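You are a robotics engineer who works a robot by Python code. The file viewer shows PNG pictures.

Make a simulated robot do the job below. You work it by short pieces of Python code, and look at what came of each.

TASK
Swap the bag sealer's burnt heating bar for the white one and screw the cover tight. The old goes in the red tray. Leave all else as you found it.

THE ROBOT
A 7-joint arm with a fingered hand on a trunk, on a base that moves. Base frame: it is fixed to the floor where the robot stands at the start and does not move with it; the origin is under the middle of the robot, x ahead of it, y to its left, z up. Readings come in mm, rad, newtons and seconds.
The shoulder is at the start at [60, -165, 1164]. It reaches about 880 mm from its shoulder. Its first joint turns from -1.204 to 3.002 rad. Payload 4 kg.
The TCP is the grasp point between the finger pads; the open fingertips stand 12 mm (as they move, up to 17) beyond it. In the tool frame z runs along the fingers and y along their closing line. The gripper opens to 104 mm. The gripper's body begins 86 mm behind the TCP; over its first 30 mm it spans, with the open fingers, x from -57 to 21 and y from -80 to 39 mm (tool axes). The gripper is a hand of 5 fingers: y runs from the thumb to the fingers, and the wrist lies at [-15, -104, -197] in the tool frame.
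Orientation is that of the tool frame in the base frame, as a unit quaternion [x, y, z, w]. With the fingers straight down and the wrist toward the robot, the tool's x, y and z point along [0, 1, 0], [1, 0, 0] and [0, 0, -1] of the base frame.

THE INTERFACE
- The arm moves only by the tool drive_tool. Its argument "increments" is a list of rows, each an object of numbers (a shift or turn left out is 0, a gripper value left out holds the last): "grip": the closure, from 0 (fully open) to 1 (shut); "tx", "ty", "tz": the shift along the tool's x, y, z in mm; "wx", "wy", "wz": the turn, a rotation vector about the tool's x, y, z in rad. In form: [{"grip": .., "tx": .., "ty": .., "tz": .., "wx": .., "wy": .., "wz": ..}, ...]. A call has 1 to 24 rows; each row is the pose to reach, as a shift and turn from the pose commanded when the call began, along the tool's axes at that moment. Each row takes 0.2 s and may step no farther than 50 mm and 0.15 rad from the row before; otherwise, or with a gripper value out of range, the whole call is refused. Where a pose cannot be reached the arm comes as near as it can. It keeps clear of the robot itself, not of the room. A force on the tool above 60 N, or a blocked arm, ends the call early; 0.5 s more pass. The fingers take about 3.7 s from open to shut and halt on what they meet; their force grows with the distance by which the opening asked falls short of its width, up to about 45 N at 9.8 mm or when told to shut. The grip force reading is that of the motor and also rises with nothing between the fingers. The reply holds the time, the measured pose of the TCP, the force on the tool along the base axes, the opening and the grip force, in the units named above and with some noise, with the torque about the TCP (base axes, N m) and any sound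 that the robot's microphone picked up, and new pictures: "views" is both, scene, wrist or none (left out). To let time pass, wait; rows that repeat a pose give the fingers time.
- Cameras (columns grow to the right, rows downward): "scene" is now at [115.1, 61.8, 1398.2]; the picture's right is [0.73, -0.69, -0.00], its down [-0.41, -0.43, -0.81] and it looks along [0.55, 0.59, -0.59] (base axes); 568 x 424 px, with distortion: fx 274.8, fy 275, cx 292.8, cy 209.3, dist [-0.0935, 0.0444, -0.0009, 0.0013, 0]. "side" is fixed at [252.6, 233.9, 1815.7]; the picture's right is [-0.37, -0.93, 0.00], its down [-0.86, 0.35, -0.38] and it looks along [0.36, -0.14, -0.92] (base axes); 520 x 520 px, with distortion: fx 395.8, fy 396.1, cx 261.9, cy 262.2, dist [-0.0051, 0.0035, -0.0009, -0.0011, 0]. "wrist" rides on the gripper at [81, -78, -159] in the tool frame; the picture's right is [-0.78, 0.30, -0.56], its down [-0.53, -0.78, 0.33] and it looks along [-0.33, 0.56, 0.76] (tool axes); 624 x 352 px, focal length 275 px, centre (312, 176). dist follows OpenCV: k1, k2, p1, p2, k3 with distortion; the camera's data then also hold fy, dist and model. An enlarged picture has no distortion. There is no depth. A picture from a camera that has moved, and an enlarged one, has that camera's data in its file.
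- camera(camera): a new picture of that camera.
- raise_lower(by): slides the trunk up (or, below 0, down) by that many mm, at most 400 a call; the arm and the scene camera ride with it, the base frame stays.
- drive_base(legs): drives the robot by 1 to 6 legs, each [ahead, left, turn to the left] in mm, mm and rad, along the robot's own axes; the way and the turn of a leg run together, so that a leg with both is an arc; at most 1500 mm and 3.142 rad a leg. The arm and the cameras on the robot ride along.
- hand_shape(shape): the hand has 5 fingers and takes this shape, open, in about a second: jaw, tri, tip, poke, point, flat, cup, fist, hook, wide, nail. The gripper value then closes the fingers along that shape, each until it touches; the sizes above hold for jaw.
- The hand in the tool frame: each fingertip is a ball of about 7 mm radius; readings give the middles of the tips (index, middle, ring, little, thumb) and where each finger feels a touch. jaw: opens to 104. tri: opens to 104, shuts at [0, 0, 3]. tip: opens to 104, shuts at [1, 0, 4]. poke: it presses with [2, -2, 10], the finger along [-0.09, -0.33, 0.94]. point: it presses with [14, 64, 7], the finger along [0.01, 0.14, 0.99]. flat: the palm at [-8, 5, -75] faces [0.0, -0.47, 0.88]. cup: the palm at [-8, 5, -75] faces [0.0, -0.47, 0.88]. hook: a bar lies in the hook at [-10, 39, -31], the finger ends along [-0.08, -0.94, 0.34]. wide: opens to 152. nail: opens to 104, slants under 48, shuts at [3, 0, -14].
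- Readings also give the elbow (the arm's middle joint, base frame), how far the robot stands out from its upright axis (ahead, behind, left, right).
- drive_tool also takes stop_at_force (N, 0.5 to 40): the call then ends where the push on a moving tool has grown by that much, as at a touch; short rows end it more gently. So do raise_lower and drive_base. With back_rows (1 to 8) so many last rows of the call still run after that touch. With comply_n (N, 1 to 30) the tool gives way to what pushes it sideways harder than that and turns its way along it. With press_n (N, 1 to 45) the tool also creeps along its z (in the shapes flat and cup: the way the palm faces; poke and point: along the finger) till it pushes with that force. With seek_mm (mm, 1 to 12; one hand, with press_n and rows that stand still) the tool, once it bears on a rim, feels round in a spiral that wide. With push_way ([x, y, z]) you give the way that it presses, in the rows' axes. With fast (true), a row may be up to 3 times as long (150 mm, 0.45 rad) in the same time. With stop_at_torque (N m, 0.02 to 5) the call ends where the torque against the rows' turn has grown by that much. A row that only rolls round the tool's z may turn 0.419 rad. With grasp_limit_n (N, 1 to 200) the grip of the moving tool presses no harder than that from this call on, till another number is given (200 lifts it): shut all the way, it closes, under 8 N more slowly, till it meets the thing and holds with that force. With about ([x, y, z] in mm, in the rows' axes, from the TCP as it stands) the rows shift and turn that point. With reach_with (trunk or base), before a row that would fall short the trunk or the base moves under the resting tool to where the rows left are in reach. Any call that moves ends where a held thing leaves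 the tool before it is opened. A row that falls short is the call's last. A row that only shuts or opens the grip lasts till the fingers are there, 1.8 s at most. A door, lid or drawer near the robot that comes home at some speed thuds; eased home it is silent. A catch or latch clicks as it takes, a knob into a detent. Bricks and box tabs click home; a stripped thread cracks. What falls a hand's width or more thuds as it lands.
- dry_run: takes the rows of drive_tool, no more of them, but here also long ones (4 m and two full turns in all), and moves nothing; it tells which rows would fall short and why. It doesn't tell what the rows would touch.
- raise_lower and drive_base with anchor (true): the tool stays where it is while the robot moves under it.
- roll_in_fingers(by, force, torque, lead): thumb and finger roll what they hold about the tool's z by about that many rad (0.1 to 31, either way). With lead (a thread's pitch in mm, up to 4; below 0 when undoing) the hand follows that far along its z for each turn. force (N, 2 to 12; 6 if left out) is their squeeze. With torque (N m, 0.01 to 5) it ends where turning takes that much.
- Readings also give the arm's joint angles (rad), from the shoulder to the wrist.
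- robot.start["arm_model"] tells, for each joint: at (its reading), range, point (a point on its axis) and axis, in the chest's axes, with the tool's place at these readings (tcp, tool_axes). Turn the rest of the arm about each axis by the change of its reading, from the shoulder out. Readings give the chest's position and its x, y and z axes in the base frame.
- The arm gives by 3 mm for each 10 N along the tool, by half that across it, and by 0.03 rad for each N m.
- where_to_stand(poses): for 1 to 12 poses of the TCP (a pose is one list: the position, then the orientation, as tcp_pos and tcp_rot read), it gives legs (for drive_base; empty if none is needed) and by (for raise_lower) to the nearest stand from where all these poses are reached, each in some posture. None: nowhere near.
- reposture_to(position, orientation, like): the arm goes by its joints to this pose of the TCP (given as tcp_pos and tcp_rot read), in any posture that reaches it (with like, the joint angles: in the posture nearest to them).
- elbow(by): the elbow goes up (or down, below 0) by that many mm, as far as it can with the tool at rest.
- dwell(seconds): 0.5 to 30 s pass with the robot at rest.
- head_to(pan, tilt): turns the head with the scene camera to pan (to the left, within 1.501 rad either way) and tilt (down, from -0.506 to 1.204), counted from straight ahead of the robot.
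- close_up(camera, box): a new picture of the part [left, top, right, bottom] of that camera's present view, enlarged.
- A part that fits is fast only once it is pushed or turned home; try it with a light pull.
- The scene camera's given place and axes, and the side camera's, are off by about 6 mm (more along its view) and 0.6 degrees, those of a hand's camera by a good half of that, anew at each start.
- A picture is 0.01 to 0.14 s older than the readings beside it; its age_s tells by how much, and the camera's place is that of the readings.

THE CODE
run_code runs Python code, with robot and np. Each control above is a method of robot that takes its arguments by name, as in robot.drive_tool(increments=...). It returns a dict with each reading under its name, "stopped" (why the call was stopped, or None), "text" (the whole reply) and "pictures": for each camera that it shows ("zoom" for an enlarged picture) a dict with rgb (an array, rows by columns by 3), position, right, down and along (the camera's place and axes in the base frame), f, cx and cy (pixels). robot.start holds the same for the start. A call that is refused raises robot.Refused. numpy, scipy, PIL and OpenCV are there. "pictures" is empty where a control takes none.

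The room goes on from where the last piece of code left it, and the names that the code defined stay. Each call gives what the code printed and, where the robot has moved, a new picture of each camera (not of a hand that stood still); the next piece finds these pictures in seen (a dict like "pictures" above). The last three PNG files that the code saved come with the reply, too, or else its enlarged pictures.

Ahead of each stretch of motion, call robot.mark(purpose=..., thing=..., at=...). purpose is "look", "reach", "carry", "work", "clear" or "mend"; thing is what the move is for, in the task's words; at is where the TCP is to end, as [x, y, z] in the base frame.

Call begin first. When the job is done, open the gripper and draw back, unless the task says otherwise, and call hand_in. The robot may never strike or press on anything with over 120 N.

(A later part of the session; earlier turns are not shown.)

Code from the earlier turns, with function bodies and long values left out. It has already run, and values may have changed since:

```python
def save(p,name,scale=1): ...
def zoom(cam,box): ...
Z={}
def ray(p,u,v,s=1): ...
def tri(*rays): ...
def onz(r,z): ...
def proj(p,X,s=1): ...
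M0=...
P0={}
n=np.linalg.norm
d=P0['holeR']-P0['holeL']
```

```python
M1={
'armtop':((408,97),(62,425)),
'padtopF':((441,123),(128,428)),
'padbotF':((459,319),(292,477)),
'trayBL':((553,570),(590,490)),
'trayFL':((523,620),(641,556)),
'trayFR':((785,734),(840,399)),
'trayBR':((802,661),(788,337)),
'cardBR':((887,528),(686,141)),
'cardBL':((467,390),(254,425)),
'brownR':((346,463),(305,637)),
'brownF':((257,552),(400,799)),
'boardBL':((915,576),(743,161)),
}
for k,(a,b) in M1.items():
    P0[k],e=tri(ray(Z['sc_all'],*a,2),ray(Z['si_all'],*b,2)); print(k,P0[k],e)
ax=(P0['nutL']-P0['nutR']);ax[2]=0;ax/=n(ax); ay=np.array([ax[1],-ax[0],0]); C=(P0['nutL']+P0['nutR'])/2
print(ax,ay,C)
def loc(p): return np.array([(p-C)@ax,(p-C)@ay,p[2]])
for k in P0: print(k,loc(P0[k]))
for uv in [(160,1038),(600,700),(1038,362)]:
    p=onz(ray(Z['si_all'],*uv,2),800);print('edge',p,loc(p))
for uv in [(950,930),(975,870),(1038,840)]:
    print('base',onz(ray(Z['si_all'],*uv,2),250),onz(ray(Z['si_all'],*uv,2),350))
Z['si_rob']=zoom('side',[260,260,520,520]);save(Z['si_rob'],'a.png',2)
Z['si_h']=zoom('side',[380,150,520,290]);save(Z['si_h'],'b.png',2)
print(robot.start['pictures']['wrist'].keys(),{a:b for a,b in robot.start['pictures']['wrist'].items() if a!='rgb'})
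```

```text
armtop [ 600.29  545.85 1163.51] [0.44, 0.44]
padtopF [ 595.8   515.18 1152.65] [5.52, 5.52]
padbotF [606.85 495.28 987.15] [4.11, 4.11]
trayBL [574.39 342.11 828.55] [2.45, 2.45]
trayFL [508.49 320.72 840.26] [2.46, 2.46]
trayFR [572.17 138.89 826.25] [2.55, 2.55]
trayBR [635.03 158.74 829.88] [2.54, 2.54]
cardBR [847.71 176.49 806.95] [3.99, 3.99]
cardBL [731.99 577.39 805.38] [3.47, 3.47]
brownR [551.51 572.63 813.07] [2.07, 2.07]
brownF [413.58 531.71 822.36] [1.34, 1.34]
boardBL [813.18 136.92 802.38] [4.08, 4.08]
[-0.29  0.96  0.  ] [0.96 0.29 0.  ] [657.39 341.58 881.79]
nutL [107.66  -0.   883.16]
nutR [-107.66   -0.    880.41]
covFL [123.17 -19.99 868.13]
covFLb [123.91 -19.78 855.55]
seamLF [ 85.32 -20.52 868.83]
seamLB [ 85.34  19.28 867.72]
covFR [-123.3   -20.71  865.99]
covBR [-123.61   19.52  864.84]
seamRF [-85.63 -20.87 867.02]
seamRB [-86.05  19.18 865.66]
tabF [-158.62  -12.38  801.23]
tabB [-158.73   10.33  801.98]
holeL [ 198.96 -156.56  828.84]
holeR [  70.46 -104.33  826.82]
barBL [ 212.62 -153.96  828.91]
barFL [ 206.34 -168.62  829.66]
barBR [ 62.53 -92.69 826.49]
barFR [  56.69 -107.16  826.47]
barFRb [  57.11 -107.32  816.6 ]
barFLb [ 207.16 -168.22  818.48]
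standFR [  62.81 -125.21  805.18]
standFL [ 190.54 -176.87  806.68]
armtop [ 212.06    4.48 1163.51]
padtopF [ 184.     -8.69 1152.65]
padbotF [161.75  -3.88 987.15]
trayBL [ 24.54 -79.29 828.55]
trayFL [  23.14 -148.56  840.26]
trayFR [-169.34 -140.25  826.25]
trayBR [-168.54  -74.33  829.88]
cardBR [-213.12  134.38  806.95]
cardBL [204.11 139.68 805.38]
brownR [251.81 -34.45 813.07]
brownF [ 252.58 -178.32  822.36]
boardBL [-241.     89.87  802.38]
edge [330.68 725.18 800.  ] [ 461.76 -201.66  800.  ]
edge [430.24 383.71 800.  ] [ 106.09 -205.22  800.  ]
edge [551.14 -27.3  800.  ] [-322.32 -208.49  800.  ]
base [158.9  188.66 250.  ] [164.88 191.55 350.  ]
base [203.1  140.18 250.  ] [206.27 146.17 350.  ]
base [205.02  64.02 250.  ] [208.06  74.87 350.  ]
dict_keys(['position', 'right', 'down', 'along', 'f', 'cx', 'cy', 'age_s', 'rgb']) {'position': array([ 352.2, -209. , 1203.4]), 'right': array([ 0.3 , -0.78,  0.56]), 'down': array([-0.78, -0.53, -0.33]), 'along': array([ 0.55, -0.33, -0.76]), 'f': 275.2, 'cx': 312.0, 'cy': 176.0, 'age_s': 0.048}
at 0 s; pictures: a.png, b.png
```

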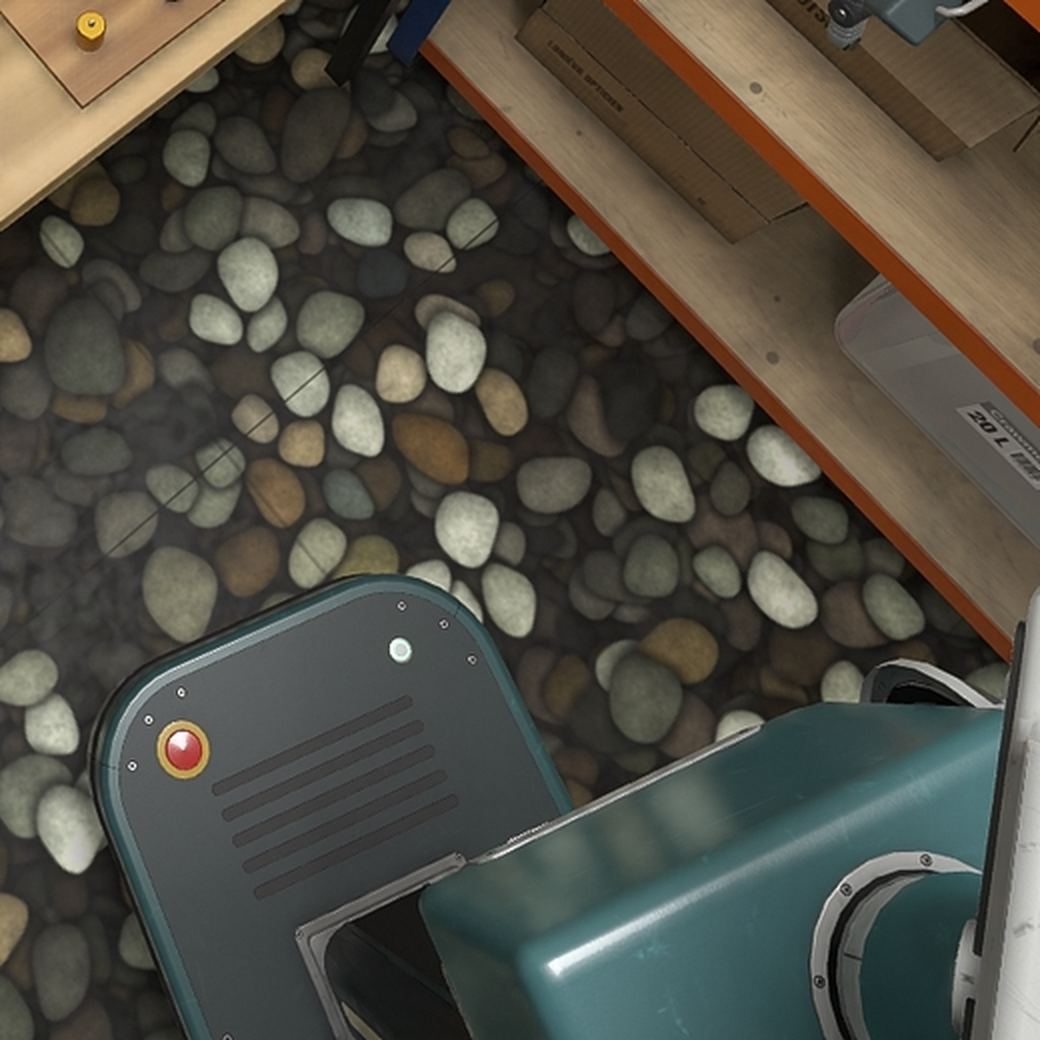

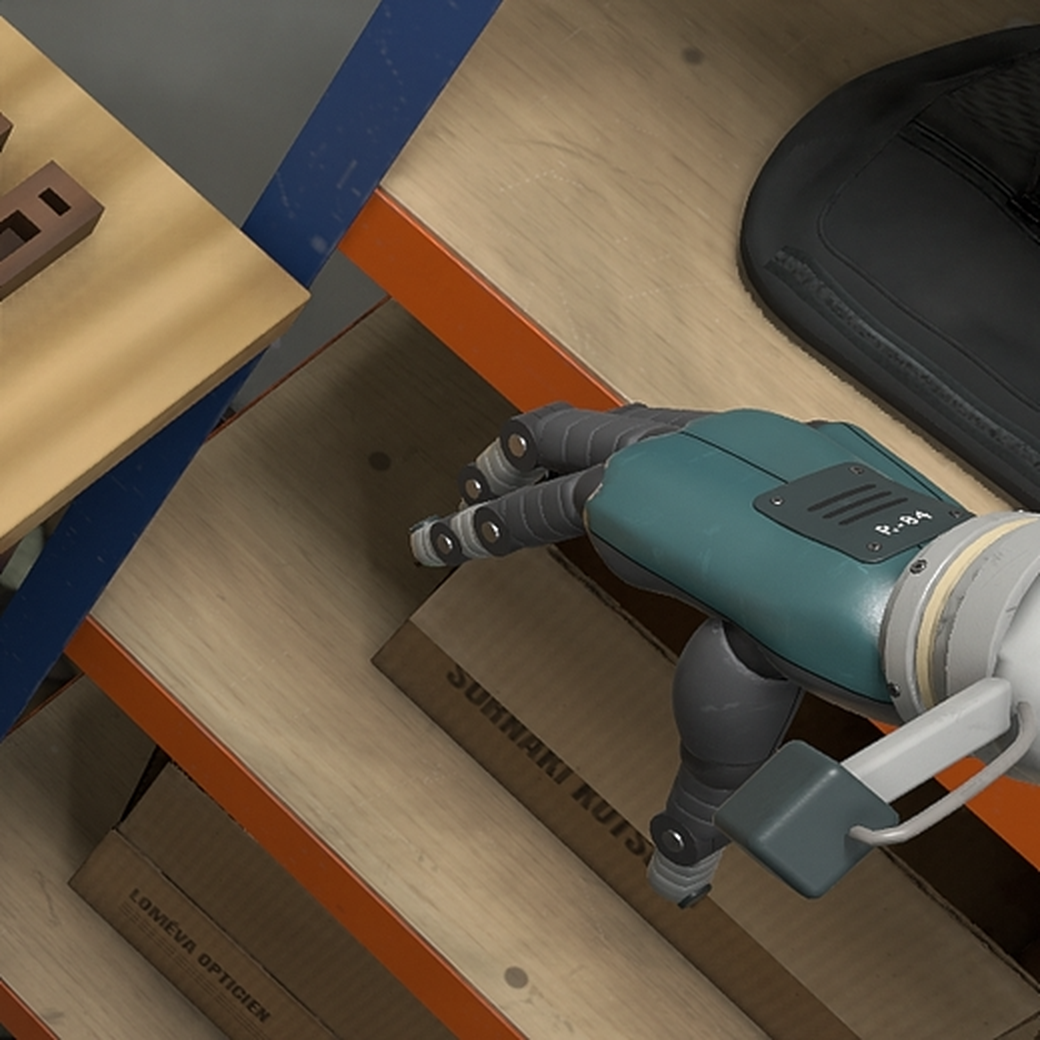

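```python
from scipy.spatial.transform import Rotation as Rot, Slerp
from scipy.optimize import least_squares
AM=robot.start['arm_model']
def fk(q,full=False):
    R=np.eye(3);t=np.zeros(3);pts=[]
    for i in range(7):
        p=np.array(AM['point'][i]);a=np.array(AM['axis'][i]);a=a/n(a)
        pts.append(R@p+t)
        Ri=Rot.from_rotvec(a*(q[i]-AM['at'][i])).as_matrix()
        t=R@(p-Ri@p)+t;R=R@Ri
    out=(R@np.array(AM['tcp'])+t,R@np.array(AM['tool_axes']).T)
    return out+(pts,) if full else out
R0=np.array([[0,1,0],[1,0,0],[0,0,-1.]])
def Rz(a): return Rot.from_euler('z',a,degrees=True).as_matrix()
def Rdown(yaw): return Rz(yaw)@R0
rng=np.array(AM['range'])
def ik(p,R,q0):
    def f(q):
        pp,RR=fk(q)
        return np.r_[pp-p,200*Rot.from_matrix(RR@R.T).as_rotvec(),2*(q-q0)]
    s=least_squares(f,q0,bounds=(rng[:,0],rng[:,1]));return s.x,n(s.fun[:6])
def W(u,v,z): return np.array([*(C+ax*u+ay*v)[:2],z])
YAW=16.8
tg={'nutR':(W(-108,0,880),YAW),'nutL':(W(108,0,880),YAW),'mid':(W(0,0,870),YAW),'midup':(W(0,0,940),YAW),'tray':(W(-72,-110,820),YAW),'bar':(W(135,-130,828),39),'behind':(W(0,80,815),YAW),'front':(W(-72,-175,815),YAW)}
for st in [(0,350,0),(30,400,0),(50,380,10),(60,380,16.8)]:
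    print(st)
    for k,(p,y) in tg.items():
        Rb=Rz(st[2]);pp=Rb.T@(p-np.array([st[0],st[1],1164.8]))
        q,e=ik(pp,Rb.T@Rdown(y),np.array(AM['at']));print('  ',k,q,round(e,1),fk(q,True)[2][3])
print(robot.where_to_stand(poses=[list(map(float,np.r_[p,Rot.from_matrix(Rdown(y)).as_quat()])) for p,y in tg.values()])['text'])
```

```text
(0, 350, 0)
   nutR [ 1.24  0.62 -1.29  1.34 -2.12  1.   -2.67] 0.0 [ 332.42 -343.22  -87.45]
   nutL [ 1.26  0.26 -1.39  1.43 -2.38  1.2  -2.22] 0.0 [ 377.36 -231.18  -96.61]
   mid [ 1.23  0.47 -1.34  1.43 -2.29  1.08 -2.41] 0.0 [ 354.37 -297.54  -98.55]
   midup [ 1.34  0.48 -1.31  1.48 -2.19  1.19 -2.43] 0.0 [ 362.15 -301.35  -63.51]
   tray [ 1.03  0.82 -1.31  1.79 -2.39  1.01 -2.37] 0.0 [ 271.32 -397.88 -120.06]
   bar [ 1.07  0.48 -1.41  1.87 -2.44  1.12 -2.39] 0.0 [ 332.38 -301.99 -144.75]
   behind [ 1.23  0.2  -1.37  0.88 -2.2   0.86 -2.65] 0.1 [ 377.15 -210.82 -109.11]
   front [ 0.94  0.97 -1.3   2.01 -2.47  1.02 -2.27] 0.0 [ 229.31 -431.33 -116.38]
(30, 400, 0)
   nutR [ 1.19  0.78 -1.26  1.48 -2.09  0.99 -2.7 ] 0.0 [ 298.03 -386.91  -86.33]
   nutL [ 1.22  0.43 -1.37  1.65 -2.39  1.23 -2.2 ] 0.0 [ 357.64 -286.22 -103.58]
   mid [ 1.19  0.64 -1.32  1.61 -2.29  1.09 -2.41] 0.0 [ 324.73 -347.8  -100.48]
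   midup [ 1.31  0.65 -1.28  1.65 -2.18  1.2  -2.43] 0.0 [ 332.74 -351.26  -67.09]
   tray [ 0.98  0.99 -1.28  1.89 -2.35  0.95 -2.4 ] 0.0 [ 229.5  -435.36 -106.28]
   bar [ 1.02  0.65 -1.39  2.04 -2.45  1.11 -2.39] 0.0 [ 300.94 -351.57 -143.95]
   behind [ 1.18  0.4  -1.35  1.15 -2.24  0.9  -2.59] 0.1 [ 357.2  -275.87 -116.05]
   front [ 0.89  1.15 -1.29  2.09 -2.44  0.92 -2.31] 0.0 [ 183.14 -464.03  -91.87]
(50, 380, 10)
   nutR [ 1.12  1.04 -1.23  1.69 -2.14  0.99 -2.54] 0.0 [ 229.59 -445.72  -74.17]
   nutL [ 1.17  0.63 -1.33  1.81 -2.44  1.31 -2.07] 0.0 [ 324.85 -345.19 -104.85]
   mid [ 1.12  0.86 -1.27  1.8  -2.34  1.14 -2.26] 0.0 [ 273.2  -407.17  -95.62]
   midup [ 1.25  0.88 -1.24  1.84 -2.21  1.25 -2.3 ] 0.0 [ 280.45 -410.68  -65.35]
   tray [ 0.89  1.23 -1.27  2.06 -2.45  0.92 -2.2 ] 0.0 [ 166.01 -474.54  -77.14]
   bar [ 0.95  0.81 -1.36  2.18 -2.55  1.17 -2.24] 0.0 [ 263.9  -393.62 -139.62]
   behind [ 1.12  0.65 -1.31  1.39 -2.33  0.96 -2.41] 0.0 [ 314.37 -352.63 -116.86]
   front [ 0.83  1.38 -1.33  2.24 -2.58  0.88 -2.06] 0.1 [ 123.38 -491.14  -51.26]
(60, 380, 16.8)
   nutR [ 1.06  1.25 -1.22  1.8  -2.14  0.94 -2.46] 0.0 [ 172.32 -477.2   -53.88]
   nutL [ 1.13  0.79 -1.29  1.93 -2.45  1.33 -2.01] 0.0 [ 289.32 -389.83 -101.02]
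   mid [ 1.06  1.05 -1.24  1.91 -2.35  1.12 -2.19] 0.0 [ 225.01 -445.96  -83.09]
   midup [ 1.2   1.07 -1.2   1.95 -2.21  1.25 -2.24] 0.0 [ 229.88 -449.47  -57.2 ]
   tray [ 0.87  1.41 -1.33  2.14 -2.5   0.85 -2.06] 0.0 [ 117.06 -493.72  -41.34]
   bar [ 0.89  0.96 -1.33  2.27 -2.59  1.17 -2.15] 0.0 [ 227.08 -427.79 -127.26]
   behind [ 1.06  0.84 -1.28  1.52 -2.35  0.97 -2.32] 0.0 [ 272.35 -401.48 -110.74]
   front [ 0.86  1.56 -1.47  2.31 -2.69  0.81 -1.9 ] 0.1 [  78.01 -500.61  -12.03]
legs: [[150.0, 225.0, 0.0]]
by: 0.0
at 0 s; pictures: scene, wrist, side
```

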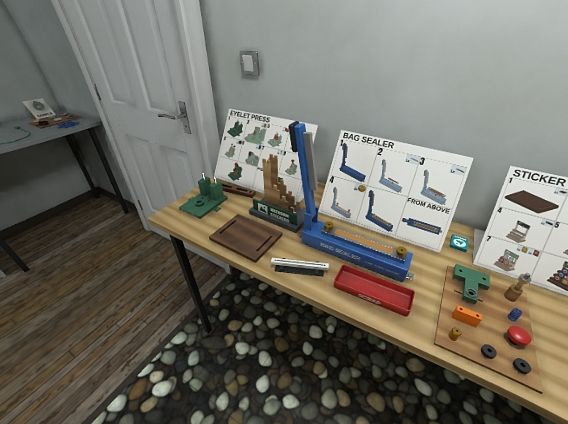

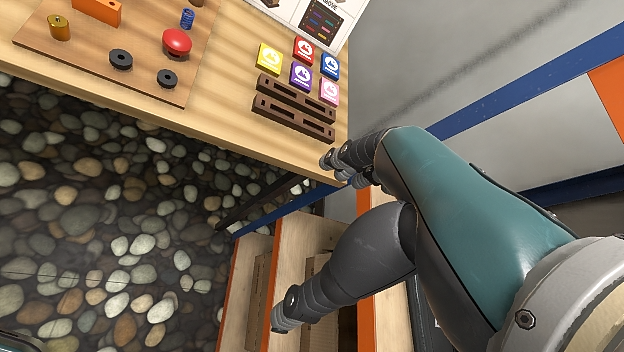

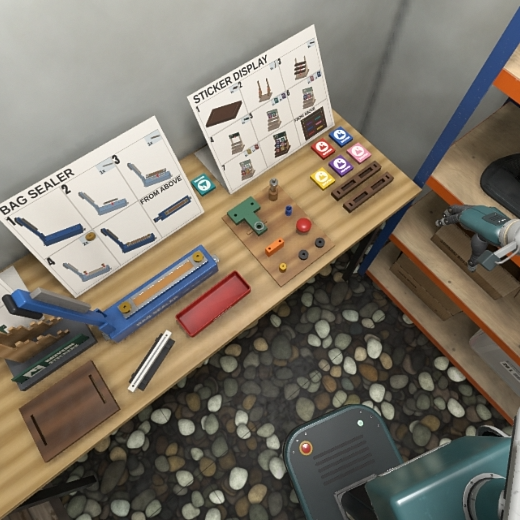

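```python
LOG=[]
def show(r,keys=('time','tcp_pos','wrist_force','wrist_torque','grip_width','grip_force','fingertips','joint angles')):
    print(r['text'])
def keep(r):
    global S
    if 'tcp_pos' in r: S=r; LOG.append({k:v for k,v in r.items() if k!='pictures'})
    return r
S=robot.start
Z['wr0']=zoom('wrist',[0,0,624,352]); S0=robot.start
robot.mark(purpose='reach',thing='bag sealer',at=[472,112,1045])
r=keep(robot.drive_base(legs=[[40,400,0]]));show(r)
robot.mark(purpose='look',thing='bag sealer',at=[float(x) for x in S['tcp_pos']])
r=keep(robot.head_to(pan=-0.12,tilt=0.85));show(r)
```

```text
time: 2.7
tcp_pos: [468.9, 111.6, 1046.6]
tcp_rot: [0.707, 0.707, 0.001, -0.003]
wrist_force: [-0.5, -0.3, -0.4]
wrist_torque: [-0.01, 0.0, -0.01]
grip_width: 103.6
grip_force: 0.1
shape: jaw
fingertips: [[5.9, 57.9, 3.5], [-11.1, 58.9, 4.2], [-27.8, 58.8, -0.1], [-43.0, 56.2, -18.5], [0.0, -58.2, 1.8]]
joint angles: [1.323, 1.546, -1.023, 2.29, -1.819, 1.328, -2.374]
elbow: [127.3, -102.1, 1167.6]
trunk travel left (down, up): [-659.0, 251.0]
robot x, y, heading: [39.6, 404.2, 0.002]
stands out: [507.0, 240.0, 240.0, 578.0]
chest position: [39.2, 399.5, 1164.3]
chest axes: [[1.0, 0.0013, -0.0012], [-0.0013, 1.0, 0.0045], [0.0012, -0.0045, 1.0]]
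head pan, tilt: [0.812, 0.632]
time: 4.3
tcp_pos: [469.0, 112.4, 1045.6]
tcp_rot: [0.706, 0.708, 0.0, -0.002]
wrist_force: [-0.5, 1.3, 0.9]
wrist_torque: [-0.04, 0.02, 0.02]
grip_width: 103.6
grip_force: 0.0
shape: jaw
fingertips: [[5.9, 57.9, 3.5], [-11.1, 58.9, 4.2], [-27.8, 58.8, -0.1], [-43.0, 56.2, -18.5], [0.0, -58.2, 1.8]]
joint angles: [1.323, 1.545, -1.021, 2.29, -1.819, 1.328, -2.374]
elbow: [125.0, -103.0, 1168.8]
trunk travel left (down, up): [-659.0, 251.0]
robot x, y, heading: [40.1, 404.6, -0.002]
stands out: [507.0, 240.0, 240.0, 577.0]
chest position: [39.6, 399.4, 1165.2]
chest axes: [[1.0, 0.0014, -0.0012], [-0.0013, 1.0, 0.0036], [0.0012, -0.0036, 1.0]]
head pan, tilt: [-0.12, 0.852]
at 4 s; pictures: scene, wrist, side, 020_zoom.png
```

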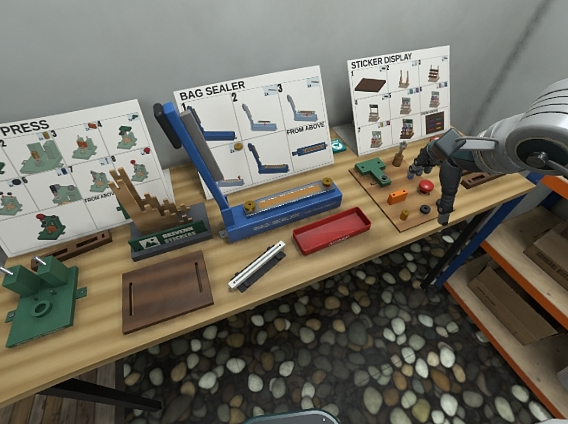

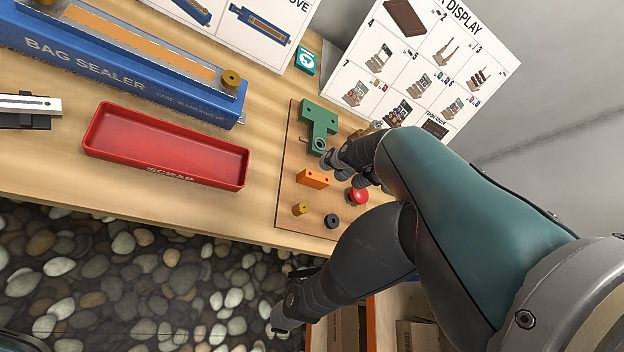

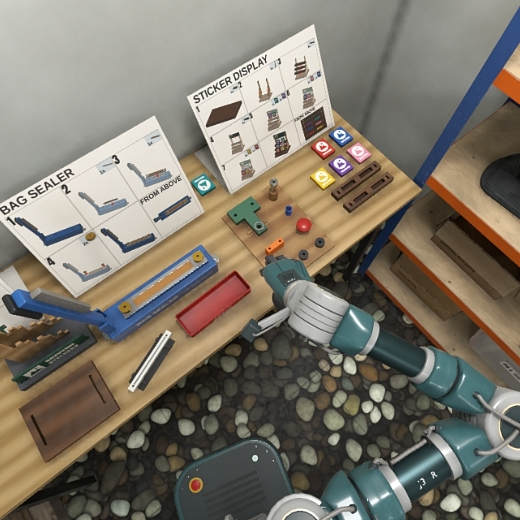

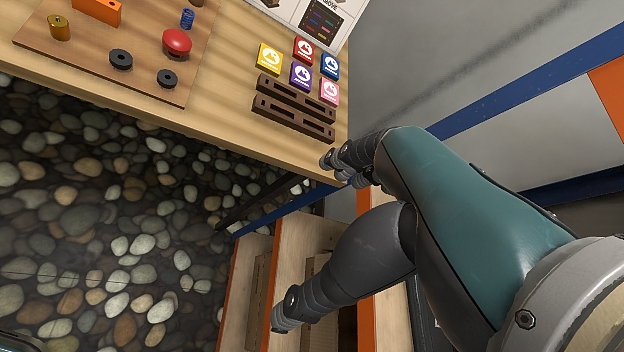

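```python
Z['s1_L']=zoom('scene',[210,175,304,245])
Z['s1_R']=zoom('scene',[275,155,369,225])
Z['s1_bar']=zoom('scene',[212,230,306,300])
Z['w1_R']=zoom('wrist',[140,45,300,135]); S1=dict(S)
Z['w1_L']=zoom('wrist',[0,0,240,135])
for k in ['s1_L','s1_R','s1_bar','w1_R','w1_L']: print(k,Z[k]['rgb'].shape,{a:np.array(Z[k][a]).tolist() for a in Z[k] if a!='rgb'})
save(Z['s1_L'],'a.png',2);save(Z['s1_R'],'b.png',2);save(Z['s1_bar'],'c.png',2)
r=robot.camera(camera='wrist');print(r.keys(),r['text'])
print(S['tcp_rot'],S['tcp_pos'])
```

```text
s1_L (421, 568, 3) {'position': [171.1, 389.7, 1378.8], 'right': [-0.1183, -0.993, -0.0035], 'down': [-0.7476, 0.0913, -0.6578], 'along': [0.6535, -0.0752, -0.7532], 'f': 1637.5, 'cx': 500.0, 'cy': 206.1, 'age_s': 0.025}
s1_R (421, 568, 3) {'position': [171.1, 389.7, 1378.8], 'right': [-0.1183, -0.993, -0.0035], 'down': [-0.7476, 0.0913, -0.6578], 'along': [0.6535, -0.0752, -0.7532], 'f': 1639.6, 'cx': 108.0, 'cy': 326.7, 'age_s': 0.025}
s1_bar (421, 568, 3) {'position': [171.1, 389.7, 1378.8], 'right': [-0.1183, -0.993, -0.0035], 'down': [-0.7476, 0.0913, -0.6578], 'along': [0.6535, -0.0752, -0.7532], 'f': 1615.6, 'cx': 487.1, 'cy': -121.8, 'age_s': 0.025}
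w1_R (352, 624, 3) {'position': [389.6, 193.7, 1204.3], 'right': [0.2966, -0.7771, 0.5551], 'down': [-0.7773, -0.5341, -0.3324], 'along': [0.5548, -0.3328, -0.7625], 'f': 1073.3, 'cx': 670.8, 'cy': 511.4, 'age_s': 0.022}
w1_L (352, 624, 3) {'position': [389.6, 193.7, 1204.3], 'right': [0.2966, -0.7771, 0.5551], 'down': [-0.7773, -0.5341, -0.3324], 'along': [0.5548, -0.3328, -0.7625], 'f': 715.6, 'cx': 811.2, 'cy': 457.6, 'age_s': 0.022}
dict_keys(['stopped', 'text', 'taken', 'pictures']) taken
[0.706, 0.708, 0.0, -0.002] [469.0, 112.4, 1045.6]
at 4 s; pictures: a.png, b.png, c.png
```

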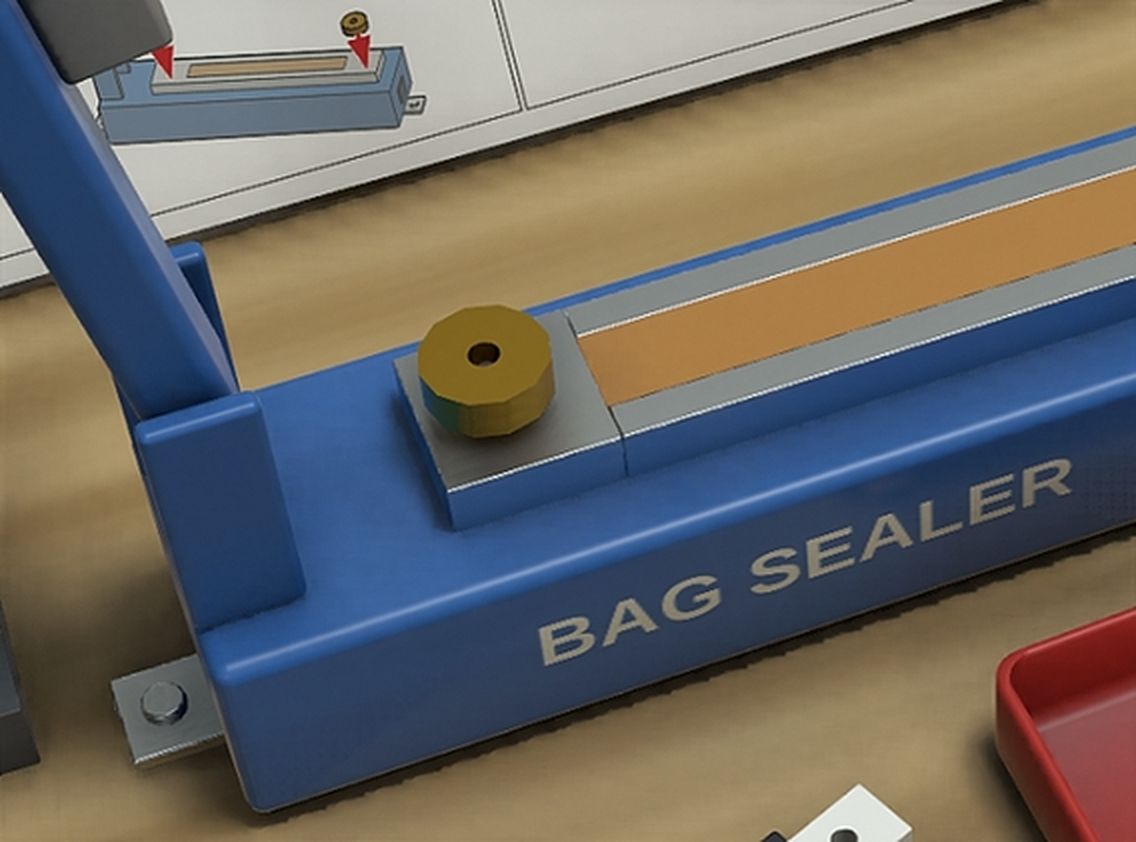

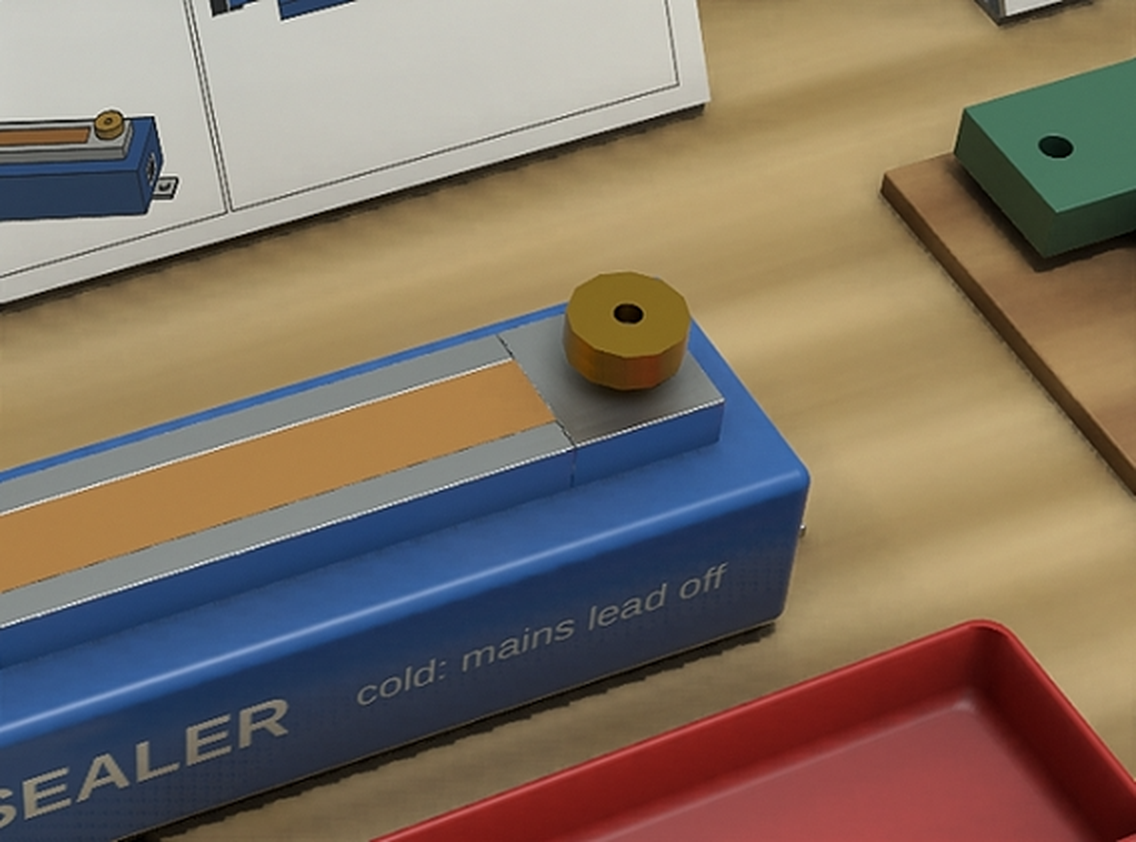

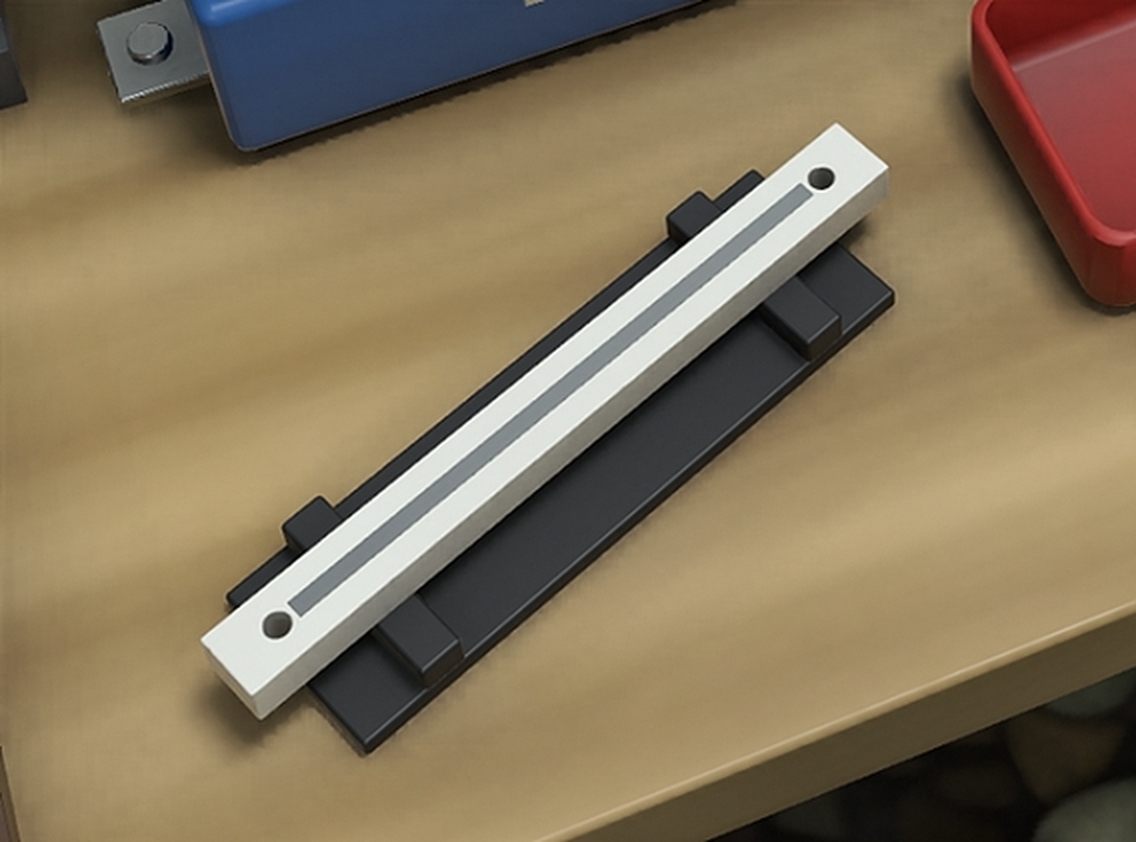

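```python
save(Z['w1_R'],'a.png',2);save(Z['w1_L'],'b.png',2)
```

```text
at 4 s; pictures: a.png, b.png
```

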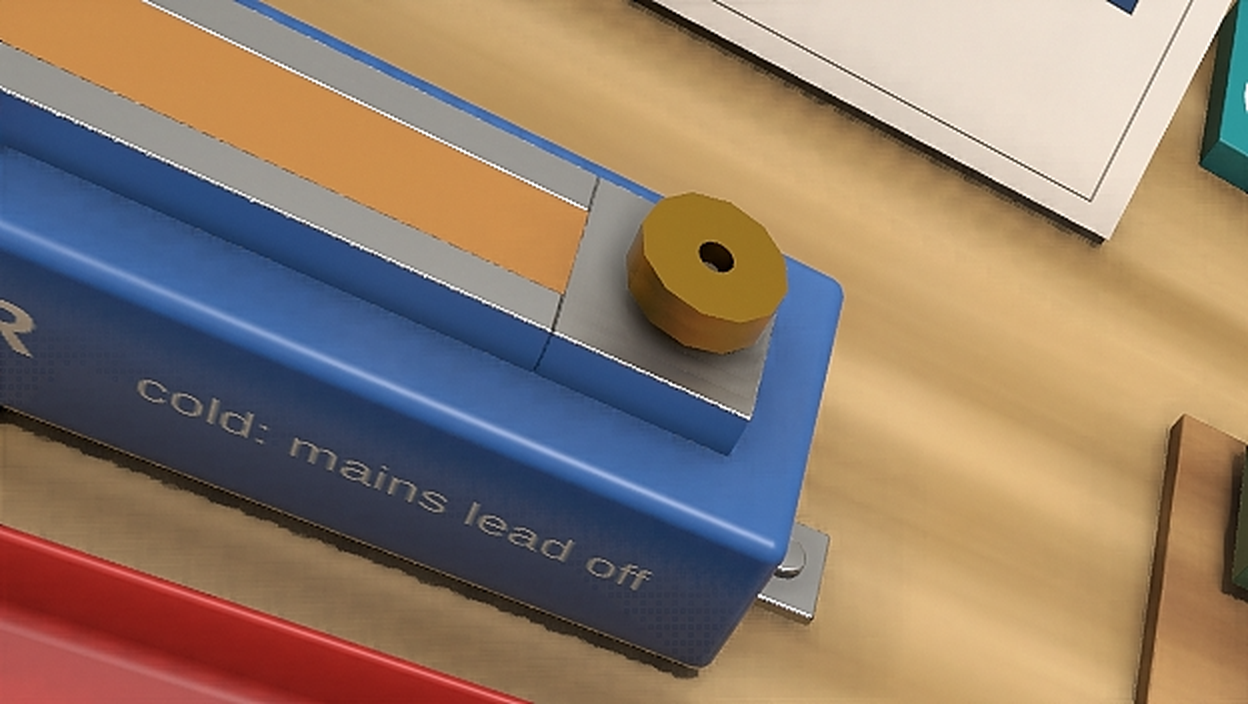

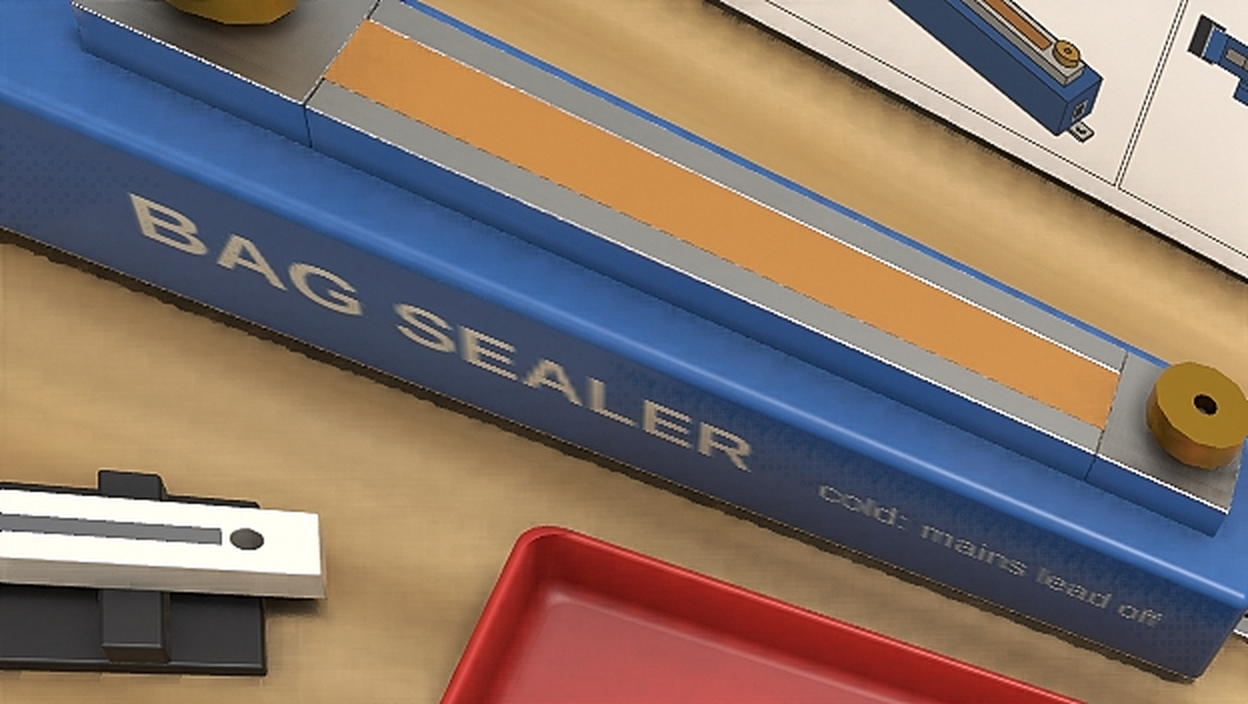

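```python
OBS=[] # (shotgroup, camera, pic, point, u,v, scale)
GR={}
def add(group,cam,pic,pts,s=2):
    GR[group]=cam
    for k,(u,v) in pts.items(): OBS.append((group,cam,pic,k,u,v,s))
for k,(a,b) in M0.items():
    add('s0','scene',a[0],{k:a[1:]}); add('si','side',b[0],{k:b[1:]})
add('si','side','si_L',{'covBL':(348,458),'seamLFb':(620,508),'tabLB':(163,787),'tabLF':(215,866),'orLB':(530,380),'orLF':(583,458)})
add('si','side','si_R',{'covFRb':(699,480),'seamRFb':(558,581),'orRB':(470,457),'orRF':(526,530)})
add('s0','scene','sc_L',{'seamLFb':(563,488),'orLB':(629,356),'orLF':(586,416)})
add('s0','scene','sc_R',{'covFRb':(654,502),'seamRFb':(446,426),'orRB':(498,278),'orRF':(471,349)})
add('s1','scene','s1_L',{'nutL':(484,354),'covFL':(447,492),'covFLb':(454,529),'covBL':(394,359),'seamLF':(623,437),'seamLFb':(627,475),'seamLB':(565,311),'orLB':(577,337),'orLF':(609,406),'tabLB':(111,681),'tabLF':(134,760)})
add('s1','scene','s1_R',{'nutR':(628,313),'covFR':(723,400),'covFRb':(719,440),'seamRF':(575,446),'seamRFb':(572,485),'seamRB':(497,335),'orRB':(513,358),'orRF':(557,420),'cardBR':(709,100),'boardBL':(884,174)})
add('s1','scene','s1_bar',{'holeL':(277,624),'holeR':(821,178),'barBL':(201,640),'barFL':(251,697),'barFLb':(261,720),'barBR':(836,123),'barFR':(888,166),'barFRb':(886,196),'standFL':(369,754),'standFR':(894,303)})
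add('w1','wrist','w1_R',{'nutR':(716,256),'covFR':(750,419),'covFRb':(729,456),'seamRF':(553,332),'seamRFb':(537,371),'seamRB':(598,177),'orRB':(588,210),'orRF':(563,294),'tabF':(812,616),'tabB':(829,533),'cardBR':(1105,240),'boardBL':(1184,414)})
add('w1','wrist','w1_L',{'seamLF':(305,104),'seamLFb':(311,148),'covFLb':(83,52),'orLB':(367,19),'orLF':(325,78),'holeR':(246,538),'barBR':(319,514),'barFR':(321,575),'barFRb':(325,598),'standFR':(266,674)})
LEVEL=[['covFL','covBL','covFR','covBR','seamLF','seamLB','seamRF','seamRB'],['nutL','nutR'],['holeL','holeR','barBL','barFL','barBR','barFR'],['covFLb','covFRb','seamLFb','seamRFb'],['orLB','orLF','orRB','orRF'],['tabF','tabB','tabLF','tabLB']]
CAMS=['scene','side','wrist']
def camR(p): 
    M=np.array([p['right'],p['down'],p['along']]).T; U,_,Vt=np.linalg.svd(M); return U@Vt
def corr(p,c,g=np.zeros(6)):
    R=camR(p); pos=np.array(p['position'])+R@(c[:3]+g[:3]); R=R@Rot.from_rotvec((c[3:]+g[3:])*1e-3).as_matrix()
    q=dict(p);q.update(position=pos,right=R[:,0],down=R[:,1],along=R[:,2]);return q
PRI=[] # (name, direction, value, sigma)
def ba(verbose=True):
    global P,CC,GG
    names=sorted({o[3] for o in OBS}); names=[k for k in names if len({o[0] for o in OBS if o[3]==k})>=2]
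    groups=list(GR); obs=[o for o in OBS if o[3] in names]
    x0=np.r_[np.zeros(18+6*len(groups)),np.concatenate([tri(*[ray(Z[o[2]],*o[4:]) for o in obs if o[3]==k])[0] for k in names])]
    pics=sorted({o[:3] for o in obs}); idx={k:i for i,k in enumerate(names)}
    per={pc:(np.array([idx[o[3]] for o in obs if o[:3]==pc]),np.array([[(o[4]+.5)/o[6]-.5,(o[5]+.5)/o[6]-.5] for o in obs if o[:3]==pc])) for pc in pics}
    def f(x):
        cc=x[:18].reshape(3,6);gg=x[18:18+6*len(groups)].reshape(-1,6);pp=x[18+6*len(groups):].reshape(-1,3);res=[]
        for pc in pics:
            q=corr(Z[pc[2]],cc[CAMS.index(pc[1])],gg[groups.index(pc[0])]);ii,uv=per[pc]
            d=pp[ii]-q['position'];z=d@q['along']
            res.append(((np.c_[q['cx']+q['f']*(d@q['right'])/z,q['cy']+q['f']*(d@q['down'])/z]-uv)/0.6).ravel())
        res.append((cc/np.array([[4,4,7,7,7,7],[4,4,7,7,7,7],[2.5,2.5,4,4,4,4]])).ravel())
        for i,g in enumerate(groups): res.append(gg[i]/(np.array([.5,.5,.5,1.5,1.5,1.5])*(0.01 if GR[g]=='side' else 1)))
        for L in LEVEL:
            zz=pp[[idx[k] for k in L if k in idx],2];res.append((zz-zz.mean())/0.15)
        for k,d,v,s in PRI: res.append([(pp[idx[k]]@d-v)/s])
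        return np.concatenate(res)
    s=least_squares(f,x0,loss='soft_l1',f_scale=2)
    x=s.x;CC=dict(zip(CAMS,x[:18].reshape(3,6)));GG=dict(zip(groups,x[18:18+6*len(groups)].reshape(-1,6)));P=dict(zip(names,x[18+6*len(groups):].reshape(-1,3)))
    cov=np.linalg.inv(s.jac.T@s.jac);sd=np.sqrt(np.diag(cov));sp=dict(zip(names,sd[18+6*len(groups):].reshape(-1,3)))
    print('rms',np.sqrt(np.mean(s.fun[:2*len(obs)]**2)),'sd nutR',sp['nutR'],'sd wrist',sd[12:18])
    j=0
    for pc in pics:
        for i in per[pc][0]:
            if n(s.fun[j:j+2])>3: print('outlier',pc,names[i],s.fun[j:j+2])
            j+=2
    for k in CC: print(k,CC[k])
    for k in GG: print(k,GG[k])
    if verbose:
        for k in names: print(k,P[k],loc(P[k]))
ba()
```

```text
rms 0.602447414187094 sd nutR [2.79 1.62 4.43] sd wrist [2.22 1.6  2.28 3.02 2.42 2.87]
scene [ 0.89 -1.88 -8.37 -4.34  4.43 -7.26]
side [-1.41  1.57  1.1   2.28  3.35 -0.89]
wrist [-3.29 -2.38 -3.62  1.91 -0.02  1.22]
s0 [-0.05  0.11 -0.14  0.09 -0.24 -0.12]
si [-0.  0.  0.  0.  0. -0.]
s1 [ 0.06 -0.14  0.1  -0.28  0.44 -0.18]
w1 [-0.11 -0.09 -0.05  0.26 -0.    0.17]
barBL [450.43 498.05 824.07] [ 209.69 -152.79  824.07]
barBR [552.76 370.57 824.03] [ 58.04 -91.75 824.03]
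barFL [438.31 488.26 824.05] [ 203.82 -167.23  824.05]
barFLb [438.3  488.48 813.6 ] [ 204.04 -167.17  813.6 ]
barFR [540.56 360.82 824.04] [  52.24 -106.25  824.04]
barFRb [540.58 361.37 813.23] [  52.76 -106.07  813.23]
boardBL [818.53 128.87 802.83] [-250.26   92.66  802.83]
cardBR [852.65 169.57 803.4 ] [-221.17  137.11  803.4 ]
covBL [641.4  460.73 868.02] [118.67  19.19 868.02]
covBR [711.9  223.73 867.99] [-128.58   18.06  867.99]
covFL [603.6  449.59 867.95] [118.95 -20.22 867.95]
covFLb [603.38 449.93 855.51] [119.35 -20.33 855.51]
covFR [674.22 212.61 867.99] [-128.32  -21.23  867.99]
covFRb [674.38 212.36 855.51] [-128.61  -21.15  855.51]
holeL [451.97 484.12 824.07] [ 195.91 -155.35  824.07]
holeR [539.29 375.05 824.09] [  66.23 -103.35  824.09]
nutL [627.05 440.33 883.3 ] [103.3   -0.45 883.3 ]
nutR [688.72 233.44 883.3 ] [-112.58   -1.32  883.3 ]
orLB [643.5  421.75 868.12] [ 80.76   9.92 868.12]
orLF [623.16 415.81 868.12] [ 80.96 -11.27 868.12]
orRB [692.66 257.43 868.14] [-90.76   9.4  868.14]
orRF [672.02 251.28 868.15] [-90.67 -12.14 868.15]
seamLB [651.93 424.38 867.99] [ 80.84  18.75 867.99]
seamLF [614.56 413.36 868.03] [ 81.1  -20.21 868.03]
seamLFb [614.57 413.59 855.52] [ 81.32 -20.13 855.52]
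seamRB [701.04 259.8  868.  ] [-90.92  18.11 868.  ]
seamRF [663.55 248.7  868.05] [-90.68 -20.99 868.05]
seamRFb [663.64 248.44 855.56] [-90.96 -20.98 855.56]
standFL [435.04 470.13 801.21] [ 187.42 -175.61  801.21]
standFR [522.08 361.78 801.1 ] [  58.51 -123.67  801.1 ]
tabB [714.11 187.12 804.29] [-164.27    9.57  804.29]
tabF [691.85 180.46 804.24] [-164.2   -13.66  804.24]
tabLB [610.98 530.58 804.32] [194.34  10.3  804.32]
tabLF [589.76 524.33 804.28] [194.5  -11.82 804.28]
at 4 s; pictures: none, as the robot has not moved
```

```python
def setframe():
    global ax,ay,C,YAW
    ax=(P['nutL']-P['nutR']);ax[2]=0;ax/=n(ax); ay=np.array([ax[1],-ax[0],0]); C=(P['nutL']+P['nutR'])/2; YAW=np.degrees(np.arctan2(ay[1],ay[0]))
setframe();print(YAW,C)
def pose(s=None):
    s=s or S
    return np.array(s['tcp_pos'],float),Rot.from_quat(s['tcp_rot']).as_matrix()
def g_of(w): return float(np.clip(1-w/104,0,1))
GRIP=0.0
def row(p0,R0_,p,R,g=None):
    t=R0_.T@(p-p0);w=Rot.from_matrix(R0_.T@R).as_rotvec()
    d=dict(zip(['tx','ty','tz','wx','wy','wz'],[round(float(x),5) for x in np.r_[t,w]]))
    if g is not None:d['grip']=float(g)
    return d
def plan(wps,step=35,grip=None,blend=25,gspan=(0,1),ref=None,nmin=2):
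    """wps: list of (pos,R or None). Rounded corners, eased speed."""
    p0,Ra=ref or pose();ps=[p0];Rs=[Ra]
    for p,R in wps: ps.append(np.array(p,float));Rs.append(Rs[-1] if R is None else R)
    L=[max(n(ps[i+1]-ps[i]),300*n(Rot.from_matrix(Rs[i].T@Rs[i+1]).as_rotvec()),1e-3) for i in range(len(ps)-1)]
    s=np.r_[0,np.cumsum(L)]
    X=np.array([np.r_[p,Rot.from_matrix(Ra.T@R).as_rotvec()] for p,R in zip(ps,Rs)])
    def lin(t): return np.array([np.interp(t,s,X[:,j]) for j in range(6)])
    def at(t):
        for i in range(1,len(s)-1):
            b=min(blend,L[i-1]/2,L[i]/2)
            if abs(t-s[i])<b:
                a=(t-s[i]+b)/(2*b);return (1-a)**2*lin(s[i]-b)+2*a*(1-a)*X[i]+a*a*lin(s[i]+b)
        return lin(t)
    for N in range(nmin,25):
        v=np.minimum(1,np.minimum((np.arange(N)+0.8)/2.3,(N-np.arange(N)-0.3)/2.6));v=v/v.sum()*s[-1]
        if v.max()<=step:break
    rows=[];pts=[]
    for i,t in enumerate(np.cumsum(v)):
        x=at(t);g=None
        if grip is not None:
            a=np.clip(((i+1)/N-gspan[0])/(gspan[1]-gspan[0]),0,1);g=GRIP+(grip-GRIP)*a
        rows.append(row(p0,Ra,x[:3],Ra@Rot.from_rotvec(x[3:]).as_matrix(),g));pts.append(x[:3])
    return rows
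def drive(rows,**kw):
    global GRIP
    r=keep(robot.drive_tool(increments=rows,**kw))
    for x in rows:
        if 'grip' in x: GRIP=x['grip']
    return r
def go(wps,step=35,grip=None,blend=25,gspan=(0,0.8),**kw):
    return drive(plan(wps,step,grip,blend,gspan),**kw)
def mark(purpose,thing,at): robot.mark(purpose=purpose,thing=thing,at=[round(float(x),1) for x in at])
def brief(r=None):
    r=r or S
    skip=('elbow','trunk travel','robot x','stands out','chest axes','head pan','shape')
    print('\n'.join(l for l in r['text'].split('\n') if not l.startswith(skip)))
    p,R=pose(r);print('  local',loc(p),'rot err',np.degrees(Rot.from_matrix(R@Rdown(YAW).T).as_rotvec()),'F tool',R.T@np.array(r['wrist_force']))
pre=P['nutR']+[0,0,45]
mark('reach','right cover nut',pre)
r=keep(robot.hand_shape(shape='tip'));brief()
rows=plan([(P['nutR']+[-15,-8,90],Rdown(YAW)),(pre,None)],step=40,grip=g_of(48),gspan=(0,0.9),blend=40)
print(len(rows),robot.dry_run(increments=rows)['text'])
r=drive(rows);brief()
Z['w2_R']=zoom('wrist',[170,130,330,220]);Z['w2_all']=zoom('wrist',[0,0,400,225]);S2=dict(S)
save(Z['w2_R'],'a.png',2);save(Z['w2_all'],'b.png',2)
```

```text
16.5977549627454 [657.88 336.89 883.3 ]
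time: 5.2
tcp_pos: [468.9, 112.4, 1045.6]
tcp_rot: [0.706, 0.708, 0.0, -0.002]
wrist_force: [0.5, 0.6, -0.4]
wrist_torque: [-0.01, -0.03, -0.01]
grip_width: 102.7
grip_force: 0.1
fingertips: [[1.0, 58.5, 2.9], [-8.0, -4.1, -44.4], [-24.8, -6.4, -51.8], [-37.4, -9.2, -56.5], [0.0, -58.2, 1.8]]
joint angles: [1.323, 1.545, -1.021, 2.29, -1.819, 1.328, -2.374]
chest position: [39.5, 399.3, 1165.2]
  local [-161.15 -245.23 1045.6 ] rot err [  0.14   0.18 -16.44] F tool [0.6 0.5 0.4]
10 every row is in reach
fingertips at the last pose, as now bent (base frame): [[744.0, 251.0, 926.0], [687.0, 224.0, 974.0], [689.0, 208.0, 981.0], [689.0, 195.0, 986.0], [632.0, 217.0, 927.0]]
time: 8.4
tcp_pos: [688.1, 233.7, 931.2]
tcp_rot: [0.6, 0.8, 0.0, 0.002]
wrist_force: [0.0, 0.0, -0.5]
wrist_torque: [0.03, -0.01, -0.03]
grip_width: 47.6
grip_force: 0.1
fingertips: [[0.4, 31.7, 4.3], [-9.3, -4.2, -46.3], [-24.8, -7.3, -54.9], [-36.0, -8.1, -61.4], [0.0, -32.2, 2.7]]
joint angles: [1.223, 0.817, -1.168, 1.583, -2.089, 1.126, -2.681]
joints allow a turn about the tool's z of: [2.618, -0.175]
chest position: [41.1, 401.4, 1164.7]
  local [-107.52   -0.52  931.2 ] rot err [-0.14 -0.18 -0.34] F tool [ 0.  -0.   0.5]
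at 8 s; pictures: scene, wrist, side, a.png, b.png
```

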